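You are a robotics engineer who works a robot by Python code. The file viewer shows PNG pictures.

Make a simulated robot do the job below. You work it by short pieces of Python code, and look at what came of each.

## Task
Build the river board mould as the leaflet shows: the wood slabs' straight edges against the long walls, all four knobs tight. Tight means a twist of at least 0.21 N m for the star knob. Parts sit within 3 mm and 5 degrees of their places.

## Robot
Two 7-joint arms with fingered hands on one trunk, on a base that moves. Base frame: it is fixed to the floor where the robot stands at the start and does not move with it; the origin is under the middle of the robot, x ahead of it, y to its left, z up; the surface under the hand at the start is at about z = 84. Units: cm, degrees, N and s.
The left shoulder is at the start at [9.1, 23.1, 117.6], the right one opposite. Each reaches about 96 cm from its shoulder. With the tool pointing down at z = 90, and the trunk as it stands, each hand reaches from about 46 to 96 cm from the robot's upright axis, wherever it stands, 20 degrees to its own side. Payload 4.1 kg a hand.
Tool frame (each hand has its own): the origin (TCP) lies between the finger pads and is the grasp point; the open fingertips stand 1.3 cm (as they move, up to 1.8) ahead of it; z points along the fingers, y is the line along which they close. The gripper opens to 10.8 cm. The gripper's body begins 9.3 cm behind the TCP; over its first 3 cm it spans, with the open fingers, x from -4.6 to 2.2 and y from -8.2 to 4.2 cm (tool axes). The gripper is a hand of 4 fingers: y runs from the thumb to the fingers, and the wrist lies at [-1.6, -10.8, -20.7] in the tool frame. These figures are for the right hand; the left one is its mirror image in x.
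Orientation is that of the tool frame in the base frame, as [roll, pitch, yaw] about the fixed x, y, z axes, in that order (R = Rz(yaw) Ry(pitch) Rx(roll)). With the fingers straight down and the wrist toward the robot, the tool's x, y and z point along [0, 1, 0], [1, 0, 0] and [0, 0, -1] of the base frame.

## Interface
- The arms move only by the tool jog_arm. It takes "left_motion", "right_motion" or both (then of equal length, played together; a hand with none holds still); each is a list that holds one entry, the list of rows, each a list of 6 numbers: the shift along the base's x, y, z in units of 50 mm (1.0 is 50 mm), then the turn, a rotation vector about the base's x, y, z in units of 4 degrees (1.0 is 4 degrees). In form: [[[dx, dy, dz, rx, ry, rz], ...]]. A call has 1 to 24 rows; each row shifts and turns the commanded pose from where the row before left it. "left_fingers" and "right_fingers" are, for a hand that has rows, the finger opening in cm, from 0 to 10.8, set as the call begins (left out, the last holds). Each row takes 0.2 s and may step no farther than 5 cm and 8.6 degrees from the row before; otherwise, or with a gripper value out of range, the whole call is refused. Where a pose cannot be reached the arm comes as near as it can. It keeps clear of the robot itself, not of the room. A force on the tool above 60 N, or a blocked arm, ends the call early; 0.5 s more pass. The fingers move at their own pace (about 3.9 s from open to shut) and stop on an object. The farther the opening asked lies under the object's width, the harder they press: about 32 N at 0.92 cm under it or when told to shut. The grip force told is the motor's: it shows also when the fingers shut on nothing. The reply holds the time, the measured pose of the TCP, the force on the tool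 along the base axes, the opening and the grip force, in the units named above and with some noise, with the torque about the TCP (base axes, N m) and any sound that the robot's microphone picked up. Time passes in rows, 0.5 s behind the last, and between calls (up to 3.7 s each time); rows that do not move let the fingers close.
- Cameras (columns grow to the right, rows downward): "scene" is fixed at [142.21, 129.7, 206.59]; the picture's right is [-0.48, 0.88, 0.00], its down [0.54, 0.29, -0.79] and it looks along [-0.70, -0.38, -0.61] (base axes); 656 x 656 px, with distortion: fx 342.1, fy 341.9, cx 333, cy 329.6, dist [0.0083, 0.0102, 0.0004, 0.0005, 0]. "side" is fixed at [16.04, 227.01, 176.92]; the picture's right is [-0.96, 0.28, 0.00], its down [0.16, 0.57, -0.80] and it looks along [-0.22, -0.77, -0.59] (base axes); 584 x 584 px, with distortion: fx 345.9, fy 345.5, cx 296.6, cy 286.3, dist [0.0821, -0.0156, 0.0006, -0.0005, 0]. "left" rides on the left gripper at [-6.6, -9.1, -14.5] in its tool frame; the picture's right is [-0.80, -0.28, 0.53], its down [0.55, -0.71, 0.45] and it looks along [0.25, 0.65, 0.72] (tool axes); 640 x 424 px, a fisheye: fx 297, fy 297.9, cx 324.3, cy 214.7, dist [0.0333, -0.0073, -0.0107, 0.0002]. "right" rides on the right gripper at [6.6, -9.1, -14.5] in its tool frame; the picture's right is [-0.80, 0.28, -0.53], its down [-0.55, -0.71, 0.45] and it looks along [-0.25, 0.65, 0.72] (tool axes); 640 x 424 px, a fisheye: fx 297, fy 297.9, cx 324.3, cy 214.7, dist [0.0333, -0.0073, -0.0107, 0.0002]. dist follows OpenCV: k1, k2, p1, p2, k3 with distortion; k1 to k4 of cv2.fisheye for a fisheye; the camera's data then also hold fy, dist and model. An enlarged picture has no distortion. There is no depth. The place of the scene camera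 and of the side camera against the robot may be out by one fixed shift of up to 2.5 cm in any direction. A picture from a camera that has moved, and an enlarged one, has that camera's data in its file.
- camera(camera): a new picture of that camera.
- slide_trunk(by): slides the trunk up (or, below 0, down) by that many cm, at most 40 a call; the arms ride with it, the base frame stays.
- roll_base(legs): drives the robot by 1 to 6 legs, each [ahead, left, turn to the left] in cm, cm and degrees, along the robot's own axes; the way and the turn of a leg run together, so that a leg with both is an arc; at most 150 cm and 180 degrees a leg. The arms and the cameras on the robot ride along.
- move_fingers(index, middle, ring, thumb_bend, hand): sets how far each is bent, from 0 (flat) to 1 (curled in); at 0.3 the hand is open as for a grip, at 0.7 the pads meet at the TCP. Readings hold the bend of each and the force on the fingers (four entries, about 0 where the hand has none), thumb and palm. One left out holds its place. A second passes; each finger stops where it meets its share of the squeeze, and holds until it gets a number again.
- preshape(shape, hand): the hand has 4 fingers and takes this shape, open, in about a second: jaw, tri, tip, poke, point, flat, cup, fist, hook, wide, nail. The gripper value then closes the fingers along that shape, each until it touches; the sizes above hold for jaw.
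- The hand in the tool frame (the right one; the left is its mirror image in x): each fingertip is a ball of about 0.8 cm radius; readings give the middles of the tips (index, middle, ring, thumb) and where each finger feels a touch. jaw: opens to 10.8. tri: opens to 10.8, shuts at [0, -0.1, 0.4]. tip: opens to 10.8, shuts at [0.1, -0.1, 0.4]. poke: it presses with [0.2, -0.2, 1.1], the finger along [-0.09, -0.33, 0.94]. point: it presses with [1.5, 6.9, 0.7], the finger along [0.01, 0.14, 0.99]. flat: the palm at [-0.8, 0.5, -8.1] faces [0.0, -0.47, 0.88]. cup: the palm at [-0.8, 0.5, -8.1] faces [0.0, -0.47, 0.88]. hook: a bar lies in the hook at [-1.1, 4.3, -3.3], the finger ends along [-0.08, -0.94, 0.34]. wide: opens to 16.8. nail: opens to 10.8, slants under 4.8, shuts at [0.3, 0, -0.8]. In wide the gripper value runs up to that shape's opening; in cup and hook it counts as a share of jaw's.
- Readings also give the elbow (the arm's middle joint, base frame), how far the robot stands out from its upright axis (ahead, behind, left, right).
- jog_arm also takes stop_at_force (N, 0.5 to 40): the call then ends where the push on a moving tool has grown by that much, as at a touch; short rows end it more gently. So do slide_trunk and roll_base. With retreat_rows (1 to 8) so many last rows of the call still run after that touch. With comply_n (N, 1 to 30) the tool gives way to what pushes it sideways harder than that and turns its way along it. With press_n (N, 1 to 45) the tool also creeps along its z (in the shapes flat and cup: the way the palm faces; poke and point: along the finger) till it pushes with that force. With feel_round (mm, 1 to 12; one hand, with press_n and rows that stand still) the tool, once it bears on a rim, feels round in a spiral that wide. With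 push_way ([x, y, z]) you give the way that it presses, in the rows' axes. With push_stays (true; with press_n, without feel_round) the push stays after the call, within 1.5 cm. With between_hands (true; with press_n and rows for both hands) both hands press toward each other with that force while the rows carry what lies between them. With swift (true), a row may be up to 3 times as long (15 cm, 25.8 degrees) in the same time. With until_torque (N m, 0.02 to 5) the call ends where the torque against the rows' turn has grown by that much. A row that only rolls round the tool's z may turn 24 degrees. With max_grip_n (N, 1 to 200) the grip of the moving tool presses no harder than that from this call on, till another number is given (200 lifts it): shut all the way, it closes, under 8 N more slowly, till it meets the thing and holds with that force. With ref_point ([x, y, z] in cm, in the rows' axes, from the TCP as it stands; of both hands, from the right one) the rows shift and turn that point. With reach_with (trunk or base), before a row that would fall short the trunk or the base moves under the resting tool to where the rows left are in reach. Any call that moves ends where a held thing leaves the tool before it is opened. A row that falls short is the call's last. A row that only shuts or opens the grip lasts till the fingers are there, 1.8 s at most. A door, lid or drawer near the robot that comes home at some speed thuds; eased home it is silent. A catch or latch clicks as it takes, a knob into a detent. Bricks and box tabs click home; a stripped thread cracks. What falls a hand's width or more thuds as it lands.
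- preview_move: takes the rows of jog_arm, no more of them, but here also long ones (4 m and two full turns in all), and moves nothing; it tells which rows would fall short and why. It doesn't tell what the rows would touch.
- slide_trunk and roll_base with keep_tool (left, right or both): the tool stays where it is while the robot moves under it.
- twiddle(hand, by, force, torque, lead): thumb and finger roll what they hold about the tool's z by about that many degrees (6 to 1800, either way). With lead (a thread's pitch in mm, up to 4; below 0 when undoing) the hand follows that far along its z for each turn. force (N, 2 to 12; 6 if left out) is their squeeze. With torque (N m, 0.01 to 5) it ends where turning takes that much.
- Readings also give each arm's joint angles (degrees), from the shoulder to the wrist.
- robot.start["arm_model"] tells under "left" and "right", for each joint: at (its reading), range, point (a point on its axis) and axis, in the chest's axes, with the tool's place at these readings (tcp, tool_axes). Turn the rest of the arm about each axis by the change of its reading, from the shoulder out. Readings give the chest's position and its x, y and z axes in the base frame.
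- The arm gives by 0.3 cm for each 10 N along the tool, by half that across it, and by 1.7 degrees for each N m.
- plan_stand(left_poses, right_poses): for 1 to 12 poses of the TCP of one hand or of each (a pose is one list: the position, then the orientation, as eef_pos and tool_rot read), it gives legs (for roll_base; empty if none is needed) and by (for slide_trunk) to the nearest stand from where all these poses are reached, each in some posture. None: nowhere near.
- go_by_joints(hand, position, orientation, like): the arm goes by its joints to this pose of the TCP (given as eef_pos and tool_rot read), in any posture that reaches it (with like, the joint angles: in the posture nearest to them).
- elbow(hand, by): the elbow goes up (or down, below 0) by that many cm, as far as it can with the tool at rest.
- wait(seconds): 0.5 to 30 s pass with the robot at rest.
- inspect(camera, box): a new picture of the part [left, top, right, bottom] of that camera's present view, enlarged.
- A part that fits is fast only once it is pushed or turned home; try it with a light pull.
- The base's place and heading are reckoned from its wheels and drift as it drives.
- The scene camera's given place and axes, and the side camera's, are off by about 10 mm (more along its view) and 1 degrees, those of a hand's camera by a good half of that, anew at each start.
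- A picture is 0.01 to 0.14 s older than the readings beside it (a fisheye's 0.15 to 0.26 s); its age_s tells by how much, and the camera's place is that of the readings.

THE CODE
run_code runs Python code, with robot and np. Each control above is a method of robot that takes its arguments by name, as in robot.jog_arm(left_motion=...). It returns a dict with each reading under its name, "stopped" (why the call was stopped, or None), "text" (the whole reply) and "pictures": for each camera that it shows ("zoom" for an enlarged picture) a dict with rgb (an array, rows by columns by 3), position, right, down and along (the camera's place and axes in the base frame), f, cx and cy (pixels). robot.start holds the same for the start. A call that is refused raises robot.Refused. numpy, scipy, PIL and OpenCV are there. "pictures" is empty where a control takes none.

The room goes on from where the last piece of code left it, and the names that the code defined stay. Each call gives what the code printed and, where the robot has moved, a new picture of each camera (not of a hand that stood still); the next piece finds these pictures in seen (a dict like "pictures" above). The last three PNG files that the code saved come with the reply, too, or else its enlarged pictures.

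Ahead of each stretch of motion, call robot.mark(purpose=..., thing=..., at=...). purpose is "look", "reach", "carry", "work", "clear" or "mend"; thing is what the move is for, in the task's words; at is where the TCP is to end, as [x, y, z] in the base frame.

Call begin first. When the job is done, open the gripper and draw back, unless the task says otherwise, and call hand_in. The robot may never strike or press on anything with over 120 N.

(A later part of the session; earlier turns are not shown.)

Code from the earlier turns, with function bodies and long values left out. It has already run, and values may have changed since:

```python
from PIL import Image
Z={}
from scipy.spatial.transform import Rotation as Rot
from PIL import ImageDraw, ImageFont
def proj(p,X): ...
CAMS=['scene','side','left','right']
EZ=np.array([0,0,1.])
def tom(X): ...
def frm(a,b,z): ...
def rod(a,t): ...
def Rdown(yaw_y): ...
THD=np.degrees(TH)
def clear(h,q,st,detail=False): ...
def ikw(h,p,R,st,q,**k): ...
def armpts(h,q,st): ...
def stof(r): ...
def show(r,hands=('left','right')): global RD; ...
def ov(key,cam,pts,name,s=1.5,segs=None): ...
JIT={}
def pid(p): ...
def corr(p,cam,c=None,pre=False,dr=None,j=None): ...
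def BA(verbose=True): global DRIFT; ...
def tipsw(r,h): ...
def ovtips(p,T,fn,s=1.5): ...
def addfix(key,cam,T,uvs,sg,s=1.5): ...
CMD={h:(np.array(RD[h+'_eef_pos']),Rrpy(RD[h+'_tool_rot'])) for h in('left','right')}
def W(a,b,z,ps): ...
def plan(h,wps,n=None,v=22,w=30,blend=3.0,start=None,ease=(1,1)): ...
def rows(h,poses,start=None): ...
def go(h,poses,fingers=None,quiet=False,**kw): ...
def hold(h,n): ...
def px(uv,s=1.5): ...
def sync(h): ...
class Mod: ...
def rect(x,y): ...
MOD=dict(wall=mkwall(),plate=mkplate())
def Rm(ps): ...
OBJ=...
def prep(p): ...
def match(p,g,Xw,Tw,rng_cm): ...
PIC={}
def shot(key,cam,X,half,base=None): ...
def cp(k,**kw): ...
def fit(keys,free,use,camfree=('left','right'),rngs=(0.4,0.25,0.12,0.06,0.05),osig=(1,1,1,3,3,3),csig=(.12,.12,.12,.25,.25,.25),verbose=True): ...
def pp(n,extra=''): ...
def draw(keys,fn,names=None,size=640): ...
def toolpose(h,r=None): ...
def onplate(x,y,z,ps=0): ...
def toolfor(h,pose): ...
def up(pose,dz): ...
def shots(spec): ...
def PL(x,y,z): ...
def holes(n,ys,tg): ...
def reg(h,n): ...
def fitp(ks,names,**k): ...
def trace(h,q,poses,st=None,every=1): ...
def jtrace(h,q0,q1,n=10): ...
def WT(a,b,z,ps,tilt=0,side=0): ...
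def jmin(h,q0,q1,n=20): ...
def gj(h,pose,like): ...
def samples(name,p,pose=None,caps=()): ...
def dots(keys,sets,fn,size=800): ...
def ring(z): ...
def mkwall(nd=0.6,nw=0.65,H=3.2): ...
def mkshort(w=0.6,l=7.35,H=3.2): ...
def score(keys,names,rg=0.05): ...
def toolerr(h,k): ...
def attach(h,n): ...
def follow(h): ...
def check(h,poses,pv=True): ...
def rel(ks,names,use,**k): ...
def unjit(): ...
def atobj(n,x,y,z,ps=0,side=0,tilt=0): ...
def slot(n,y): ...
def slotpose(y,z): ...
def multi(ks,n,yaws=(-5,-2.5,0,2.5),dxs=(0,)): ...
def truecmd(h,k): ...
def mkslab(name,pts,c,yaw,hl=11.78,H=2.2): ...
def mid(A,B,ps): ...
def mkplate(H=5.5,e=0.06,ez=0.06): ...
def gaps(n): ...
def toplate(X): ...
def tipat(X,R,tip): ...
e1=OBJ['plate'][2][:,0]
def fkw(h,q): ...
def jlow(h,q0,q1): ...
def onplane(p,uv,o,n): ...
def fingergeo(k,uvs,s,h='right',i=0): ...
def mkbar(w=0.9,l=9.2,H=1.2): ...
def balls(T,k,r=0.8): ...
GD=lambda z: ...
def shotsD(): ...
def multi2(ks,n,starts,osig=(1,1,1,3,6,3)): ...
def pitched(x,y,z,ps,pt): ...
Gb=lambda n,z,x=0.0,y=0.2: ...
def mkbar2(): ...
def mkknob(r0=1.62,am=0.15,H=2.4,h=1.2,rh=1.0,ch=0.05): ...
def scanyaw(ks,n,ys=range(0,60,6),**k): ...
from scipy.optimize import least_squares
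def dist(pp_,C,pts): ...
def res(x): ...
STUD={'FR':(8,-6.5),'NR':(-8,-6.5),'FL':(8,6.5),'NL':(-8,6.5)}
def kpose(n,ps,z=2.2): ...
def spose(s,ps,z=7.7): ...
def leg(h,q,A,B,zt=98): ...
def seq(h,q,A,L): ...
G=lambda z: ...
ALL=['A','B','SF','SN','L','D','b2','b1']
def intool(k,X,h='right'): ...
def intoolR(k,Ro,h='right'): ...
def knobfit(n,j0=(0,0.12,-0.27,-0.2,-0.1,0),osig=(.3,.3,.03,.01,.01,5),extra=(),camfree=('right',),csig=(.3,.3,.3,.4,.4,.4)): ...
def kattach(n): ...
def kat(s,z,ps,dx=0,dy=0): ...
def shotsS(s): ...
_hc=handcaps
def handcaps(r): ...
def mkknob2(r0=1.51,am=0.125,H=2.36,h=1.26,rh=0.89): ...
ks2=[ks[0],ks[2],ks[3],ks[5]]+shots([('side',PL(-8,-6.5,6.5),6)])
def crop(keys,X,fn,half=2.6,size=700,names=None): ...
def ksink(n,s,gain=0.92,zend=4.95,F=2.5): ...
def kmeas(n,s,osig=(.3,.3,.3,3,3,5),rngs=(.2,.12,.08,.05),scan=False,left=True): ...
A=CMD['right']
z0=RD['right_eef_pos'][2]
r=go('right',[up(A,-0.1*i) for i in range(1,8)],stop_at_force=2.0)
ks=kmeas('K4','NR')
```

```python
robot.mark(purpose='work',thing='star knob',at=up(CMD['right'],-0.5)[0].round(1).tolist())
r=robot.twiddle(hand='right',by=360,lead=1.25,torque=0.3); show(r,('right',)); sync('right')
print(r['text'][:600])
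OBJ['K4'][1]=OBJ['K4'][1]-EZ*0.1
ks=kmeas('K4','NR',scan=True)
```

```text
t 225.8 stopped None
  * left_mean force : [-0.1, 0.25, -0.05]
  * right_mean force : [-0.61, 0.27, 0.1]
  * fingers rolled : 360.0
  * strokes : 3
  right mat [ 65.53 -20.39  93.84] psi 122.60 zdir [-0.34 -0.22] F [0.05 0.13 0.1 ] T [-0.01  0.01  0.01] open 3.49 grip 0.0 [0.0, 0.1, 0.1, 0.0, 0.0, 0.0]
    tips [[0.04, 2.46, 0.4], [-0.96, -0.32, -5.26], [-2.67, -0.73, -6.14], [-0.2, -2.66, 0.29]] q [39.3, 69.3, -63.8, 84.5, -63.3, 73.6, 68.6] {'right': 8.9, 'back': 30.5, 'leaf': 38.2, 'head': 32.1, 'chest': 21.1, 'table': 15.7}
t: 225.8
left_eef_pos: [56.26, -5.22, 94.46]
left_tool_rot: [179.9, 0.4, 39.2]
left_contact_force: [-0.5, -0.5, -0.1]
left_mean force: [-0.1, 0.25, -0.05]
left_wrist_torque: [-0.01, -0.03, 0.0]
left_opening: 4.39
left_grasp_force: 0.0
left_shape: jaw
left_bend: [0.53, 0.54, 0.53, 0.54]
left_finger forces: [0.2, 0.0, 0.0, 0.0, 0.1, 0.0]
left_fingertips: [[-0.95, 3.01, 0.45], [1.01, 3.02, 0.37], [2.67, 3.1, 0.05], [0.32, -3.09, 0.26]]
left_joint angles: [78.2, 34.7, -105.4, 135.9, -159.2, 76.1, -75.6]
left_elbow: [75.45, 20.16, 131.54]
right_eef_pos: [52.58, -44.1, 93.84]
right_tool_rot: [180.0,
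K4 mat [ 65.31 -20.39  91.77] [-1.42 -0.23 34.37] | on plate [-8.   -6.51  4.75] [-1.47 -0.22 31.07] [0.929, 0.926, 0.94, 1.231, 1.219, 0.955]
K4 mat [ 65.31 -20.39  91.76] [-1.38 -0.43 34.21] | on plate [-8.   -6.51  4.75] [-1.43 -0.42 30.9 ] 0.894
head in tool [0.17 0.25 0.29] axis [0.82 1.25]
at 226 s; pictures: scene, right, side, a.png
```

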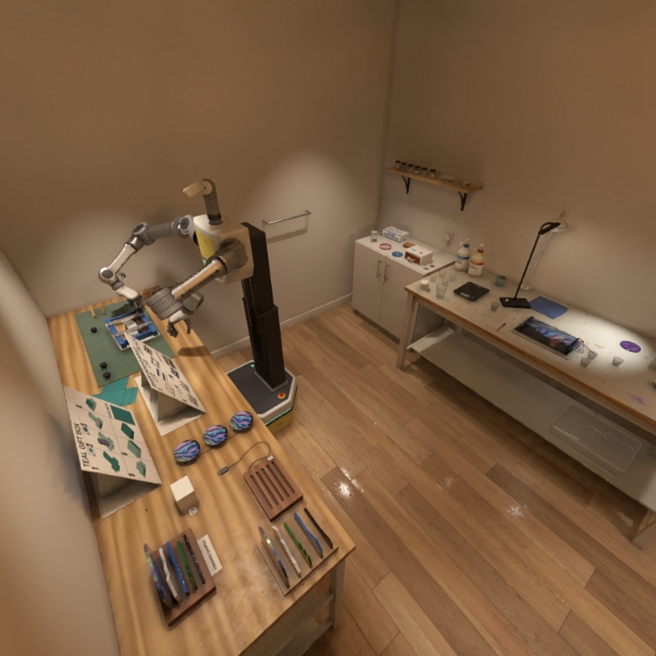

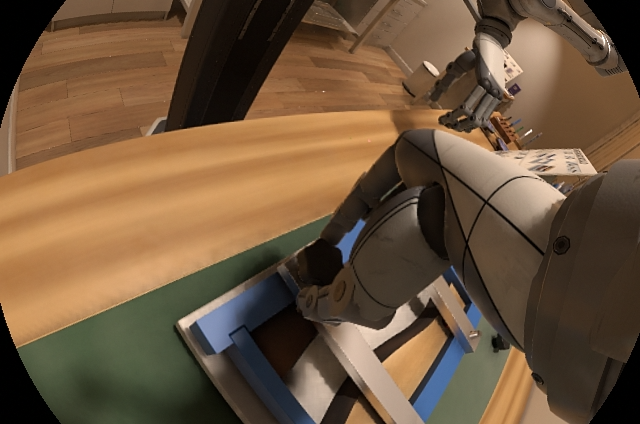

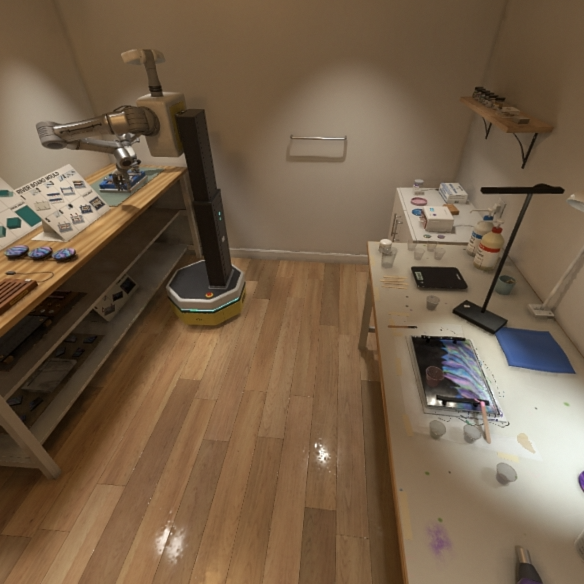

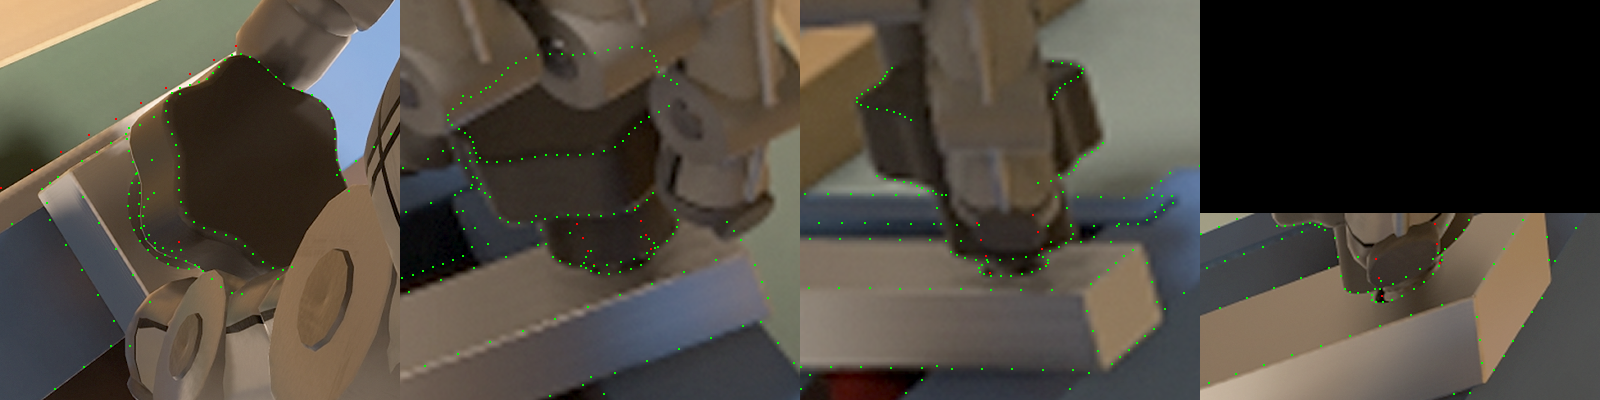

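```python
print(r['text'][600:])
st=stof(RD); q0=np.array(RD['right_joint angles']); m=tom(CMD['right'][0])
def sweep(q,m,a,b,every=30,h='right'):
    for ps in np.arange(a,b,5*np.sign(b-a)):
        q,e=ikw(h,*W(m[0],m[1],m[2],ps),st,q,mg=0)
        if round(abs(ps-a))%every==0 or e>0.3: print('  ',round(ps),q.round(0),round(e,2),{k:round(float(v),1) for k,v in clear(h,q,st,True).items() if v<14})
        if e>0.3: break
    return q
sweep(q0,m,-237,90); print(); sweep(q0,m,-237,-420)
```

```text
-0.4, -170.1]
right_contact_force: [0.1, 0.1, 0.1]
right_mean force: [-0.61, 0.27, 0.1]
right_wrist_torque: [-0.01, 0.01, 0.01]
right_opening: 3.49
right_grasp_force: 0.0
right_shape: tip
right_bend: [0.56, 0.94, 0.96, 0.57]
right_finger forces: [0.0, 0.1, 0.1, 0.0, 0.0, 0.0]
right_fingertips: [[0.04, 2.46, 0.4], [-0.96, -0.32, -5.26], [-2.67, -0.73, -6.14], [-0.2, -2.66, 0.29]]
right_joint angles: [39.3, 69.3, -63.8, 84.5, -63.3, 73.6, 68.6]
right_elbow: [25.1, -57.86, 125.93]
trunk travel left (down, up): [-86.1, 7.9]
robot x, y, heading: [20.34, 4.42, -20.6]
stands out: [59.1, 28.9, 42.0, 63.4]
chest position: [21.14, 3.97, 135.35]
chest axes: [[0.9354, -0.3535, -0.0037], [0.3535, 0.9354, 0.0014], [0.003, -0.0026, 1.0]]
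fingers rolled: 360.0
strokes: 3
   -237 [ 39.  69. -64.  84. -63.  74.  68.] 0.01 {'right': 8.9}
   -207 [ 47.  64. -69.  80. -71.  89.  48.] 0.0 {'right': 11.8}
   -177 [ 53.  60. -74.  81. -82.  98.  29.] 0.0 {}
   -147 [ 58.  58. -79.  88. -94. 102.  11.] 0.0 {}
   -117 [  61.   58.  -85.   97. -107.  102.   -6.] 0.0 {}
   -87 [  65.   61.  -90.  109. -121.   97.  -23.] 0.0 {}
   -57 [  68.   66.  -97.  119. -137.   88.  -41.] 0.0 {'right': 13.6}
   -27 [  70.   73. -103.  126. -151.   71.  -60.] 0.0 {'right': 11.1}
   3 [  74.   79. -111.  125. -161.   46.  -80.] 0.0 {'right': 9.1}
   33 [  83.   80. -123.  118. -164.   17. -100.] 0.0 {'right': 9.6}
   63 [  93.   73. -137.  108. -164.  -10. -118.] 0.0 {'right': 13.2}

   -237 [ 39.  69. -64.  84. -63.  74.  68.] 0.01 {'right': 8.9}
   -267 [ 31.  75. -60.  92. -59.  54.  89.] 0.0 {'right': 6.4}
   -297 [ 28.  81. -63. 101. -65.  30. 118.] 0.01 {'right': 4.8}
   -327 [   0.   65.  -16.  110. -114.   48.  172.] 0.0 {'right': 6.6}
   -357 [  -5.   18.   20.  122. -152.   85.  172.] 0.0 {'chest': 10.3, 'table': -1.3}
   -372 [  -4.    5.   27.  126. -164.   88.  172.] 1.03 {'chest': 5.9, 'table': -3.2}
at 226 s; pictures: none, as the robot has not moved
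```

```python
r=robot.twiddle(hand='right',by=900,lead=1.25); show(r,('right',)); sync('right')
print(r['text'][-200:])
OBJ['K4'][1]=OBJ['K4'][1]-EZ*0.125*r['fingers rolled']/360; OBJ['K4'][2]=Rm(0)
ks=kmeas('K4','NR',scan=True)
```

```text
t 279.1 stopped None
  * left_mean force : [-0.12, 0.1, 0.22]
  * right_mean force : [-0.43, 0.04, 0.14]
  * fingers rolled : 900.0
  * strokes : 6
  right mat [ 65.53 -20.51  93.26] psi 122.22 zdir [-0.9  -1.39] F [-0.79  0.86  1.  ] T [ 0.02 -0.   -0.02] open 3.7 grip 0.1 [0.1, 0.1, 0.0, 0.1, 0.0, 0.0]
    tips [[0.04, 2.67, 0.39], [-0.96, -0.32, -5.26], [-2.65, -0.8, -6.14], [-0.2, -2.66, 0.29]] q [35.5, 66.7, -56.7, 83.4, -68.3, 77.5, 71.5] {'right': 9.3, 'back': 30.3, 'leaf': 38.1, 'head': 32.5, 'chest': 20.9, 'table': 15.2}
6]
stands out: [59.5, 28.9, 42.0, 63.3]
chest position: [21.14, 3.97, 135.35]
chest axes: [[0.9354, -0.3535, -0.0037], [0.3535, 0.9354, 0.0014], [0.003, -0.0026, 1.0]]
fingers rolled: 900.0
strokes: 6
K4 mat [ 65.36 -20.49  91.44] [-2.11  1.59 32.47] | on plate [-7.96 -6.62  4.43] [-2.16  1.6  29.17] [1.122, 1.3, 1.116, 1.166, 1.164, 1.183]
K4 mat [ 65.56 -20.51  91.46] [-3.    0.22 40.35] | on plate [-7.75 -6.64  4.45] [-3.05  0.24 37.05] 1.071
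head in tool [ 0.1   0.16 -0.17] axis [1.69 2.61]
at 279 s; pictures: scene, right, side, a.png
```

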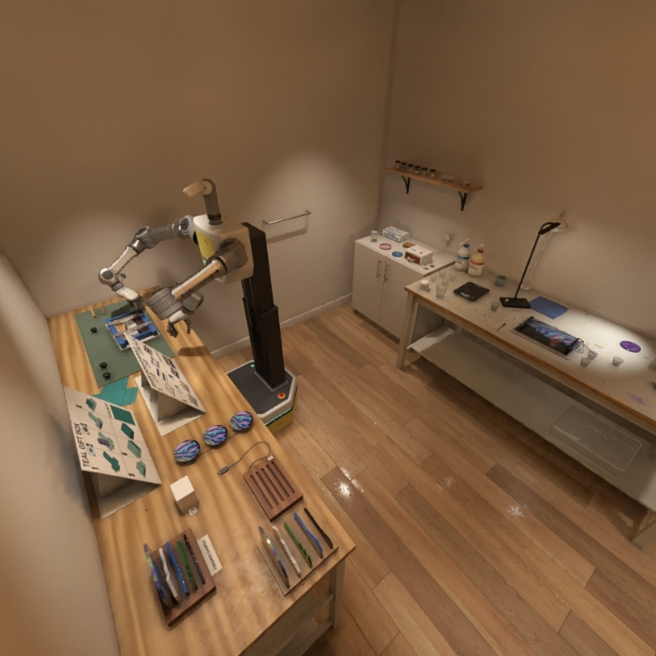

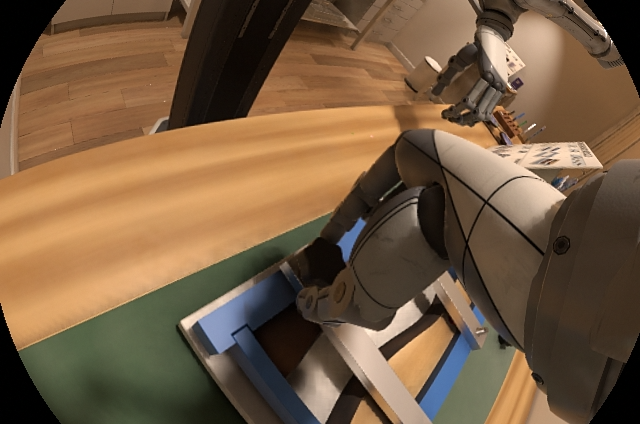

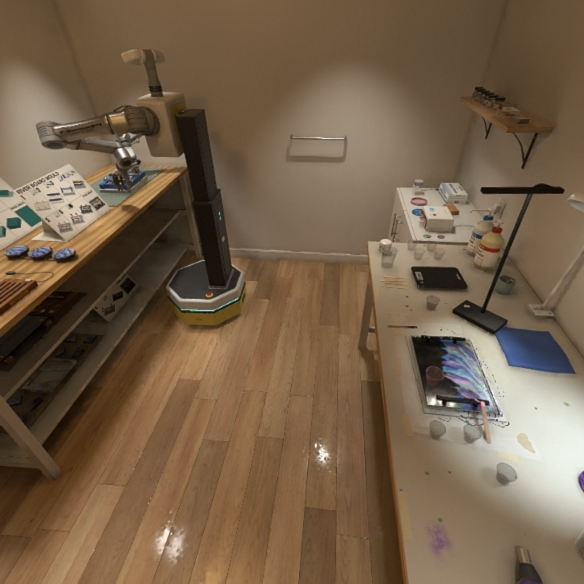

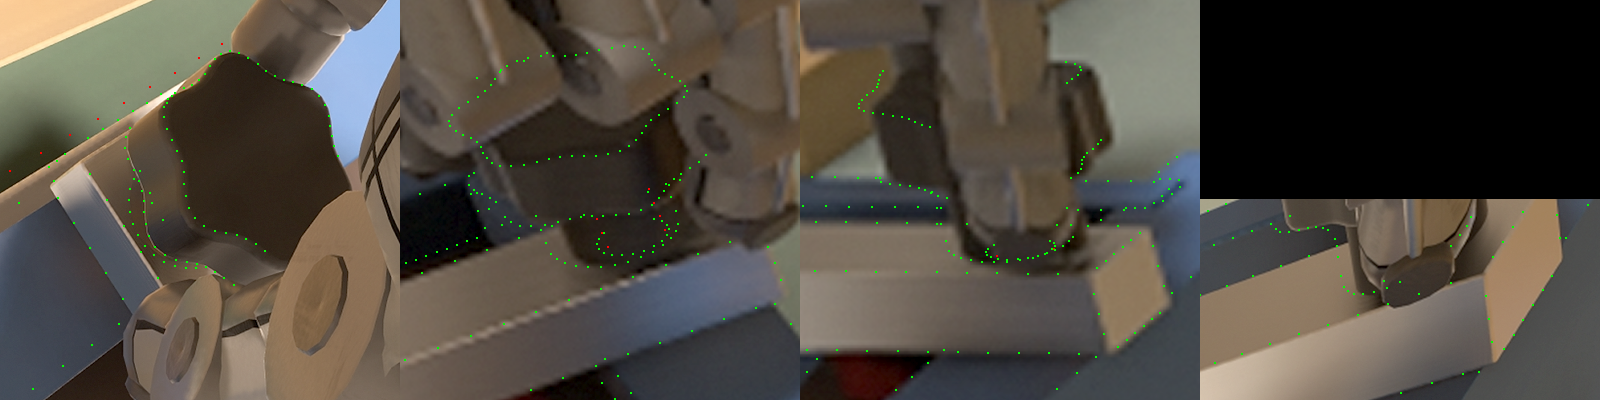

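```python
unjit()
OBJ['K4'][1]=PL(-8,-6.5,4.43); OBJ['K4'][2]=Rm(35)
kl=shots([('left',PL(0,0,3),80)])
JIT[pid(Z[kl[0]])]=np.array([0.02,-0.05,-0.29,-0.28,0.17,0.14])
JIT.pop(pid(Z[ks[0]]))
draw([ks[4],ks[2],kl[0],ks[3]],'a.png',size=700)
```

```text
at 279 s; pictures: a.png
```

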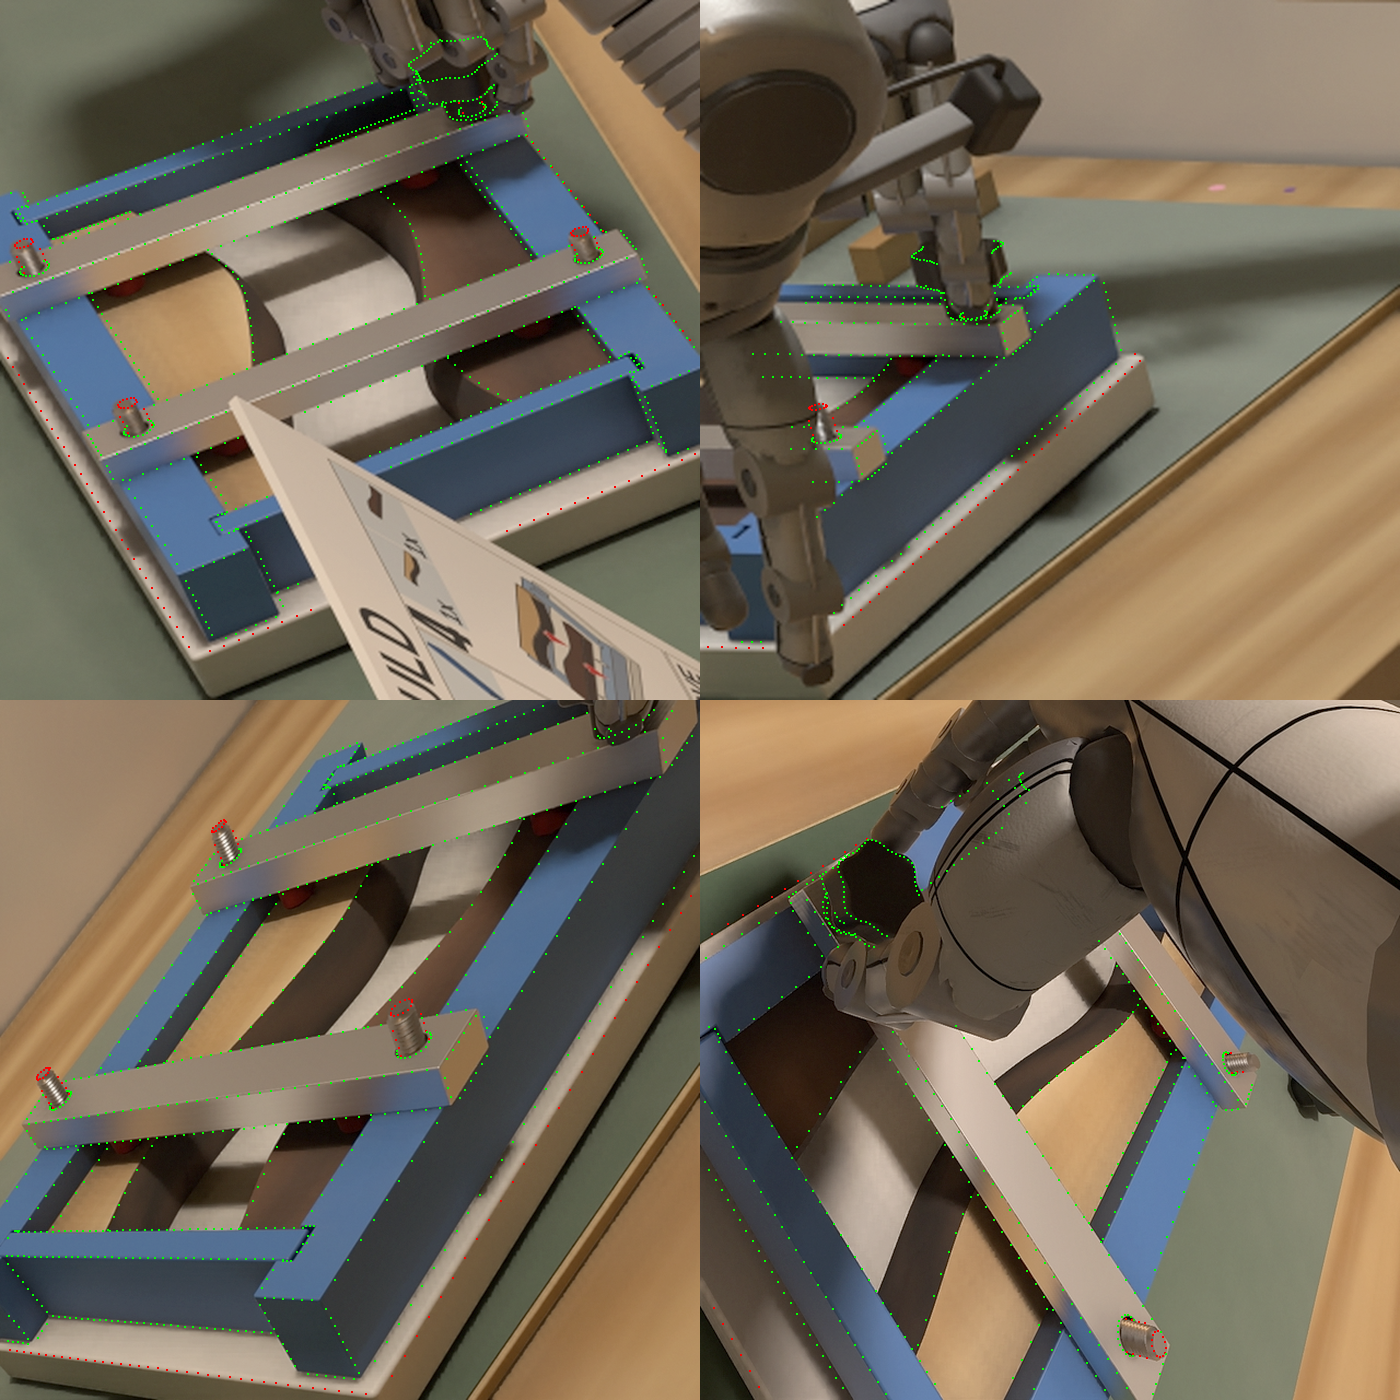

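```python
def swing(m0,m1,ps0,ps1,R0=None,step=12):
    n=int(np.ceil(abs(ps1-ps0)/step))+2; sp=np.minimum(1,np.minimum((np.arange(n)+0.8)/2.8,(np.arange(n)[::-1]+0.6)/2.8)); s=np.cumsum(sp)/sp.sum()
    E=Rot.from_matrix(R0@Rdown(ps0+THD).T).as_rotvec() if R0 is not None else np.zeros(3)
    return [(m0+(m1-m0)*f,Rot.from_rotvec(E*(1-f)).as_matrix()@Rdown(ps0+(ps1-ps0)*f+THD)) for f in s]
A=CMD['right']
P=swing(A[0],frm(65.36,-20.42,93.52),-237.8,-57,A[1],step=8.3)
print(len(P))
if check('right',P):
    r=go('right',P,fingers=4.3,max_grip_n=32)
    ks=kmeas('K4','NR',scan=True)
```

```text
24
n 24 max step 0.01 cm 8.35 deg sim q [  64.   66.  -93.  119. -138.   89.  -43.] clear 9.6 margin 9 err 0.02 dq 6
t 284.2 stopped None
  * right joints allow a turn about the tool's z of : [250.0, -140.0]
  right mat [ 65.13 -20.34  93.41] psi -57.00 zdir [-0.25  0.2 ] F [-0.7  0.9  0. ] T [-0.01  0.01 -0.01] open 4.3 grip 0.1 [0.0, 0.0, 0.1, 0.0, 0.1, 0.0]
    tips [[0.09, 2.88, 0.4], [-0.91, -0.4, -5.13], [-2.75, -0.71, -5.99], [-0.14, -2.96, 0.24]] q [69.2, 65.1, -99.3, 119.7, -136.2, 87.1, -38.9] {'right': 14.1, 'back': 39.7, 'leaf': 31.4, 'head': 27.6, 'chest': 19.3, 'table': 15.4}
    cmd [ 65.36 -20.42  93.52]
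K4 mat [ 65.3  -20.45  91.4 ] [ 0.73 -0.8  99.91] | on plate [-8.01 -6.57  4.39] [ 0.72 -0.75 96.6 ] [0.824, 0.826, 0.818, 1.053, 1.206, 0.816]
K4 mat [ 65.31 -20.44  91.41] [  0.32  -0.88 100.18] | on plate [-8.   -6.55  4.4 ] [ 0.31 -0.83 96.87] 0.754
head in tool [0.19 0.71 0.38] axis [-0.25  0.57]
at 284 s; pictures: scene, right, side, a.png
```

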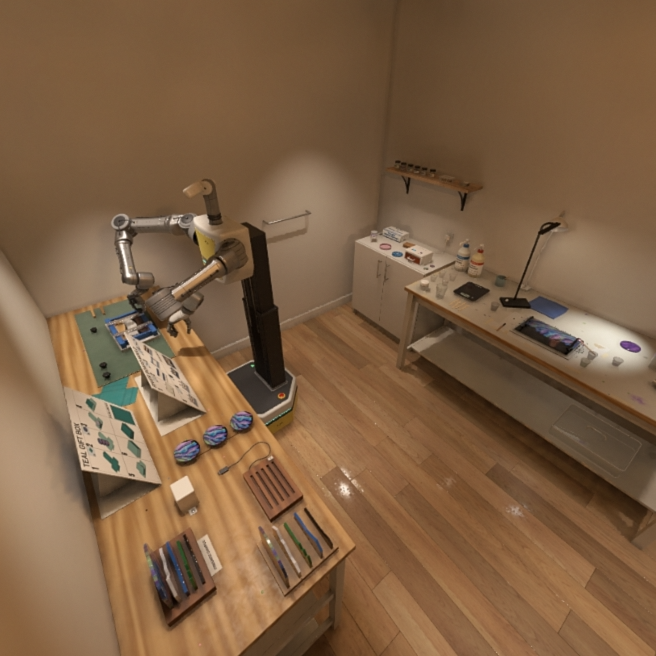

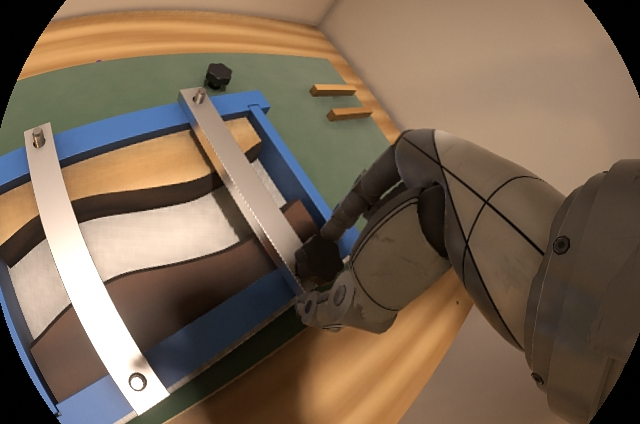

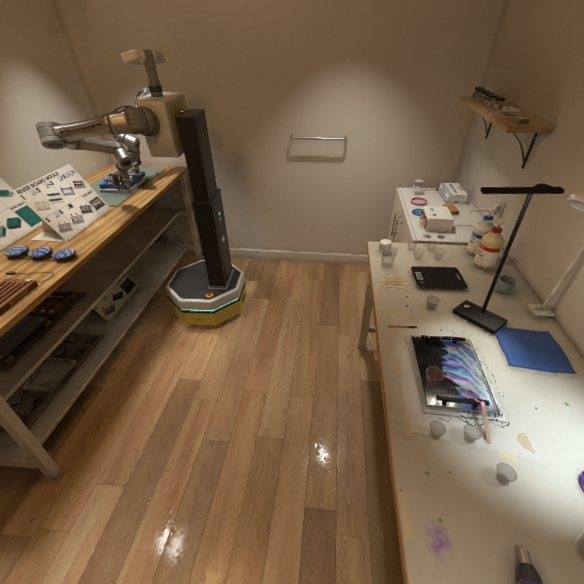

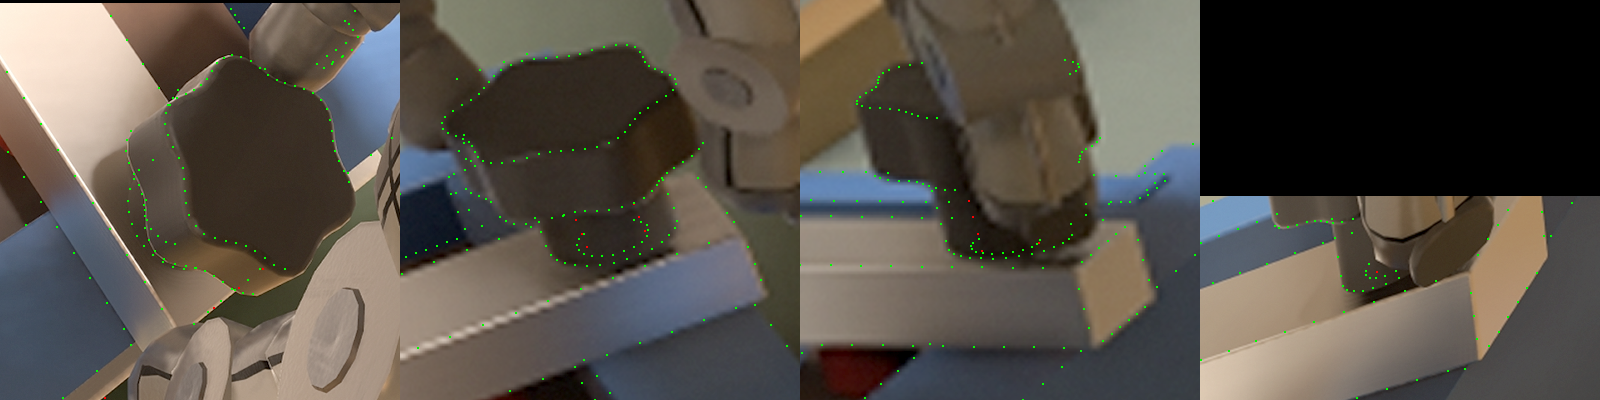

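```python
A=CMD['right']; d=A[1]@np.array([0.15,0.3,0.04]); B=(A[0]+d,rod(EZ,np.radians(5))@A[1])
r=go('right',plan('right',[B],n=3),fingers=3.4)
r=robot.twiddle(hand='right',by=540,lead=1.25,torque=0.32,force=12); show(r,('right',)); sync('right')
print(r['text'][-300:])
OBJ['K4'][1]=PL(-8,-6.5,4.35); OBJ['K4'][2]=Rm(0)
ks=kmeas('K4','NR',scan=True,osig=(.05,.05,.3,.5,.5,5))
```

```text
t 285.2 stopped None
  * right_touch : [None, None, None, [-0.11, -1.68, 0.26]]
  * right joints allow a turn about the tool's z of : [260.0, -140.0]
  right mat [ 65.35 -20.65  93.41] psi -52.20 zdir [-0.24 -0.18] F [0.83 0.35 0.2 ] T [-0.04  0.03  0.01] open 3.13 grip 0.1 [0.0, 0.0, 0.0, 0.0, 0.6, 0.0]
    tips [[0.11, 2.11, 0.36], [-0.99, -0.56, -5.16], [-2.76, -0.77, -6.11], [-0.07, -2.4, 0.28]] q [69.6, 66.0, -100.4, 120.6, -138.8, 85.0, -42.2] {'right': 13.8, 'back': 39.5, 'leaf': 31.8, 'head': 27.7, 'chest': 19.2, 'table': 15.3}
    cmd [ 65.65 -20.59  93.48]
t 332.4 stopped the twist at the wrist rose to the torque asked for
  * left_mean force : [-0.08, 0.18, 0.14]
  * right_mean force : [0.16, -0.1, -0.12]
  * fingers rolled : 382.0
  * strokes : 6
  right mat [ 65.42 -19.33  92.99] psi -156.10 zdir [-0.68 -0.19] F [-0.28 -0.88 -0.2 ] T [0. 0. 0.] open 5.26 grip 0.1 [0.0, 0.1, 0.0, 0.1, 0.0, 0.0]
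    tips [[-0.02, 3.54, 0.46], [-0.83, -0.43, -5.08], [-2.67, -0.78, -5.97], [-0.25, -3.57, 0.35]] q [55.0, 56.6, -75.9, 84.8, -91.0, 103.0, 17.8] {'right': 16.1, 'back': 25.1, 'leaf': 31.4, 'head': 29.1, 'chest': 18.3, 'table': 14.8}
9]
robot x, y, heading: [20.34, 4.42, -20.6]
stands out: [66.1, 28.9, 42.0, 57.3]
chest position: [21.2, 4.0, 135.31]
chest axes: [[0.9354, -0.3535, -0.004], [0.3535, 0.9354, 0.001], [0.0034, -0.0024, 1.0]]
fingers rolled: 382.0
strokes: 6
stopped: the twist at the wrist rose to the torque asked for
K4 mat [ 65.31 -20.39  91.11] [ 0.09 -0.02 41.  ] | on plate [-8.   -6.51  4.1 ] [ 0.04 -0.   37.7 ] [1.403, 1.42, 1.404, 1.391, 1.369, 1.388]
K4 mat [ 65.27 -20.37  91.14] [-0.01  0.1  38.91] | on plate [-8.04 -6.49  4.13] [-0.06  0.12 35.6 ] 1.38
head in tool [1.13 0.97 0.22] axis [-0.42  0.4 ]
at 332 s; pictures: scene, right, side, a.png
```

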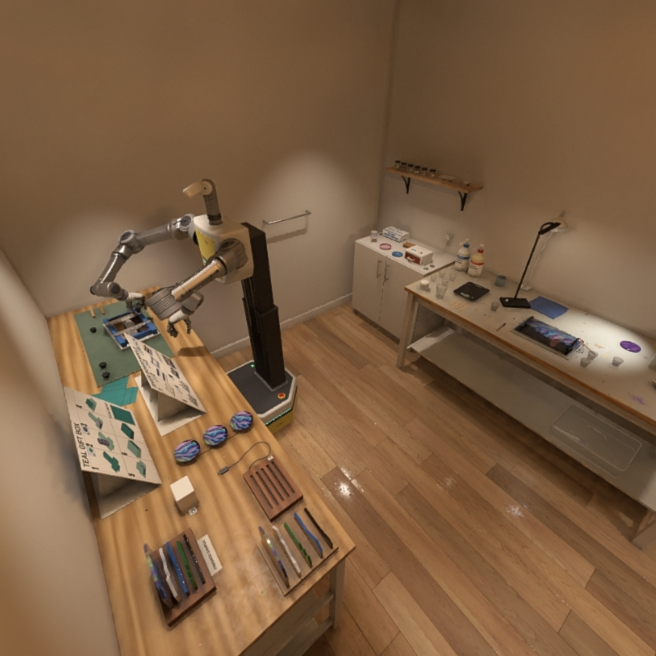

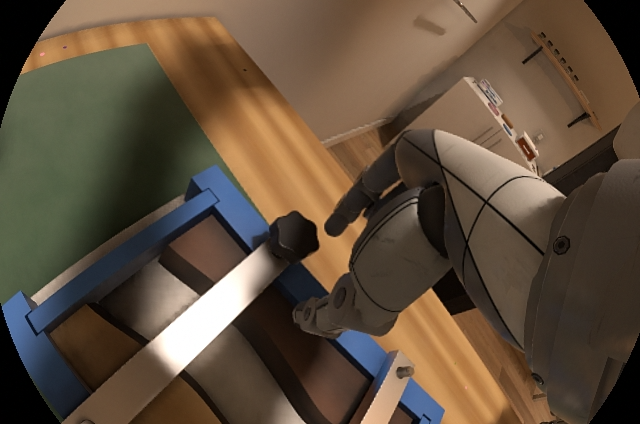

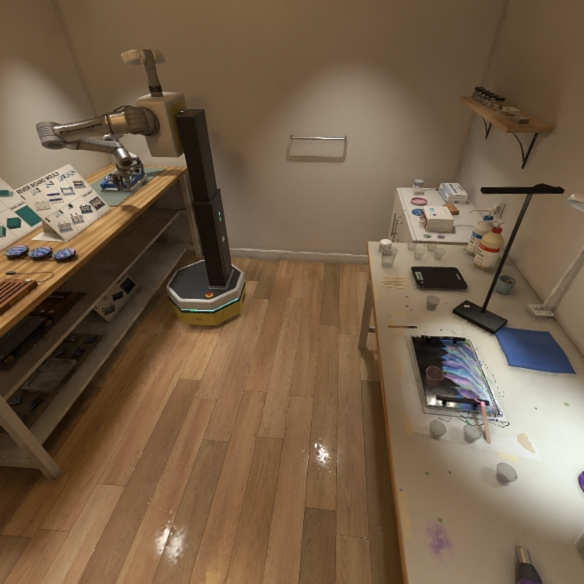

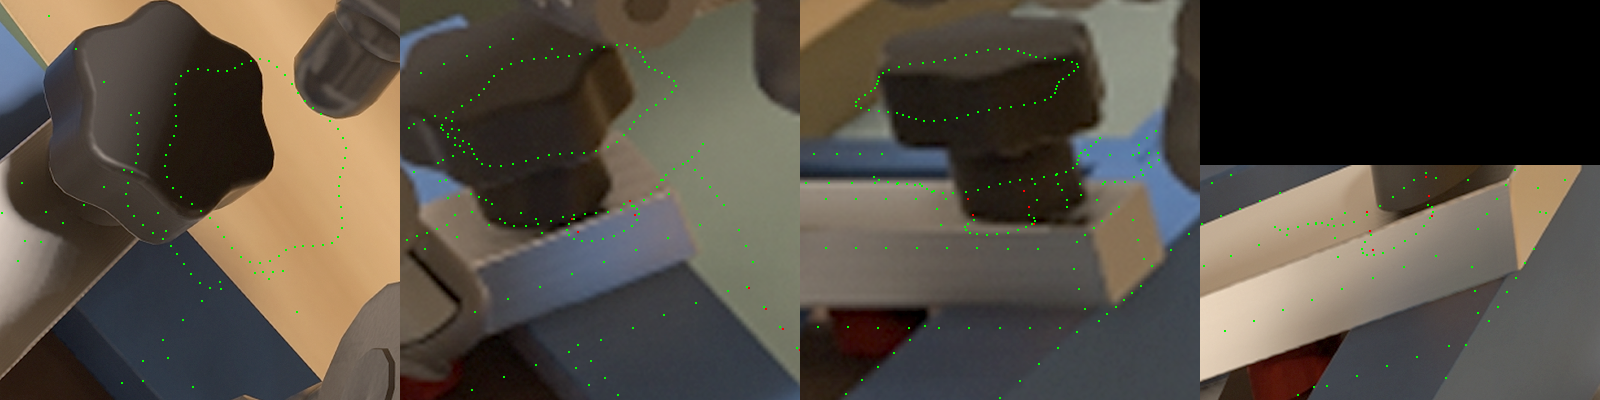

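```python
unjit(); JIT.pop(pid(Z[ks[0]]),None)
OBJ['K4'][1]=PL(-8,-6.5,4.35)
ASM=['plate','A','B','SF','SN','L','D','b1','b2','K4']
def relposes(): _,t0,R0=OBJ['plate']; return {n:(R0.T@(OBJ[n][1]-t0),R0.T@OBJ[n][2]) for n in ASM}
def setasm(t0,R0,RP):
    global e1
    for n,(t,R) in RP.items(): OBJ[n][1]=t0+R0@t; OBJ[n][2]=R0@R
    e1=R0[:,0].copy()
km=shots([('scene',PL(0,0,3),30),('left',PL(0,0,3),100),('side',PL(-6,-4,3),14),('right',PL(-2,-8,3),150)])
JL=np.array([0.02,-0.05,-0.29,-0.28,0.17,0.14]); JIT[pid(Z[km[1]])]=JL
draw(km,'a.png',size=760)
```

```text
at 332 s; pictures: a.png
```

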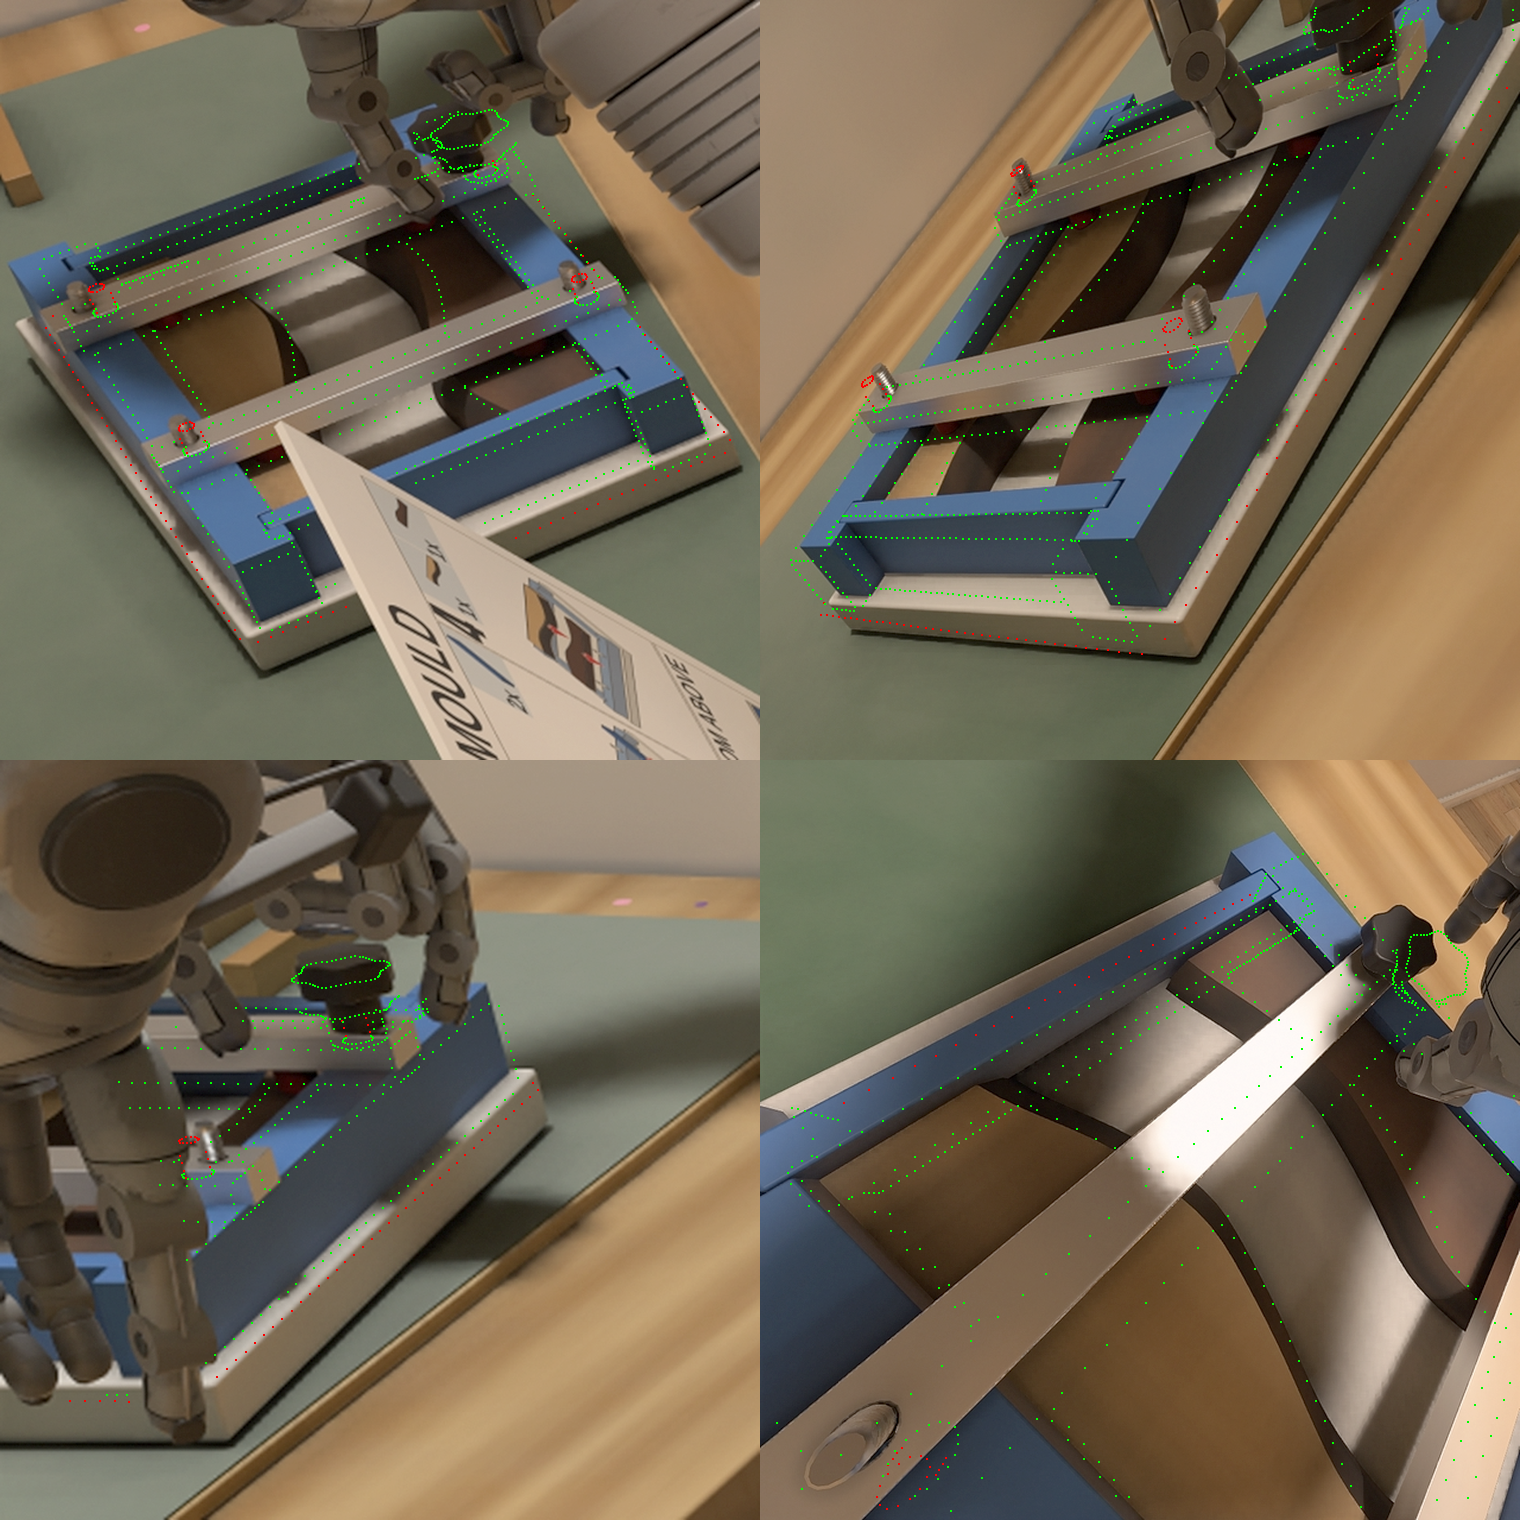

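```python
RP=relposes(); OLDPL=(OBJ['plate'][1].copy(),OBJ['plate'][2].copy())
obs=[(km[0],(77,288),(8,-6.5)),(km[0],(180,422),(8,6.5)),(km[0],(567,267),(-8,6.5)),(km[1],(1019-760,163),(8,-6.5)),(km[1],(879-760,369),(8,6.5)),(km[1],(1194-760,293),(-8,6.5))]
def pl(x): return OLDPL[0]+frm(x[0],x[1],0),rod(EZ,np.radians(x[2]))@OLDPL[1]
def rs(x):
    t,R=pl(x); return np.concatenate([proj(cp(k),t+R@[*s,5.5])[0]-px(uv,760/Z[k]['rgb'].shape[1]) for k,uv,s in obs])
o=least_squares(rs,np.zeros(3)); print(o.x,o.fun); setasm(*pl(o.x),RP)
def fitasm(ks,camfree=('right',),csig={'right':(.3,.3,.3,.5,.5,.5)},rngs=(.25,.12,.08,.05),names=None,verbose=True):
    """planar pose of the whole mould (+ free cameras)"""
    RP=relposes(); t0,R0=OBJ['plate'][1].copy(),OBJ['plate'][2].copy(); names=names or [n for n in ASM if n[0]!='K']
    caps={k:handcaps(PIC[k][1]) for k in ks}; pc={pid(Z[k]):PIC[k][0] for k in ks if PIC[k][0] in camfree}; pids=sorted(pc)
    x=np.concatenate([np.zeros(3)]+[JIT.get(i,np.zeros(6)) for i in pids]); xp=x.copy(); sg=np.concatenate([[2,2,5]]+[csig[pc[i]] for i in pids])
    po=lambda x:(t0+np.array([x[0],x[1],0]),rod(EZ,np.radians(x[2]))@R0)
    cam=lambda k,x: cp(k,j=x[3+6*pids.index(pid(Z[k])):][:6]) if pid(Z[k]) in pids else cp(k)
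    for rg in rngs:
        M=[]; tp,Rp_=po(x)
        for k in ks:
            g=prep(Z[k]); p=cam(k,x)
            for n in names:
                _,t,R=OBJ[n]; X,T,w=samples(n,p,None,caps[k])
                if len(X)<3: continue
                Xw=X@R.T+t; uv,nn,wt=match(p,g,Xw,T@R.T,rg); M.append((k,(Xw-tp)@Rp_,uv,nn,wt*w,np.full(len(w),max(0.6,0.3*rg*p['f']/np.median((Xw-p['position'])@p['along'])))))
        def raw(x):
            C={k:cam(k,x) for k in ks}; t,R=po(x); return np.concatenate([((proj(C[k],X@R.T+t)-uv)*nn).sum(1) for k,X,uv,nn,w,s in M])
        w=np.concatenate([m[4] for m in M]); s=np.concatenate([m[5] for m in M]); r0=raw(x); J=np.array([(raw(x+1e-3*e)-r0)/1e-3 for e in np.eye(len(x))]).T; dx=np.zeros(len(x))
        for it in range(15):
            rr=r0+J@dx; ww=w**2/(1+(rr/s)**2)/1.5**2; dx=-np.linalg.solve(J.T@(J*ww[:,None])+np.diag(1/sg**2),J.T@(ww*r0)+(x-xp)/sg**2)
        x=x+dx; setasm(*po(x),RP)
    for i,q in enumerate(pids): JIT[q]=x[3+6*i:][:6]
    if verbose: print('mould moved',tom(np.r_[x[:2],0])[:2],round(x[2],2),'now',tom(OBJ['plate'][1]),round(np.degrees(np.arctan2(e1[1],e1[0]))-THD,2),'score',score(ks,names),[JIT[q] for q in pids])
JIT[pid(Z[km[3]])]=np.array([0,0.1,-0.27,-0.2,0,0.1])
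fitasm(km[:3],camfree=()); fitasm(km,rngs=(.4,.25,.12,.08,.05))
draw(km,'a.png',size=760)
```

```text
[ 0.34 -1.02  2.33] [ 0.81 -2.55  0.49 -3.11  0.24 -2.79 -2.58 -0.33 -3.02 -0.07 -1.47 -0.01]
mould moved [ 0.07 -0.05] -0.04 now [ 73.33 -14.5   87.02] 5.59 score 0.728 []
mould moved [-0. -0.] -0.01 now [ 73.33 -14.5   87.02] 5.58 score 0.719 [array([ 0.18,  0.33, -0.29,  0.27, -0.12,  0.08])]
at 332 s; pictures: a.png
```

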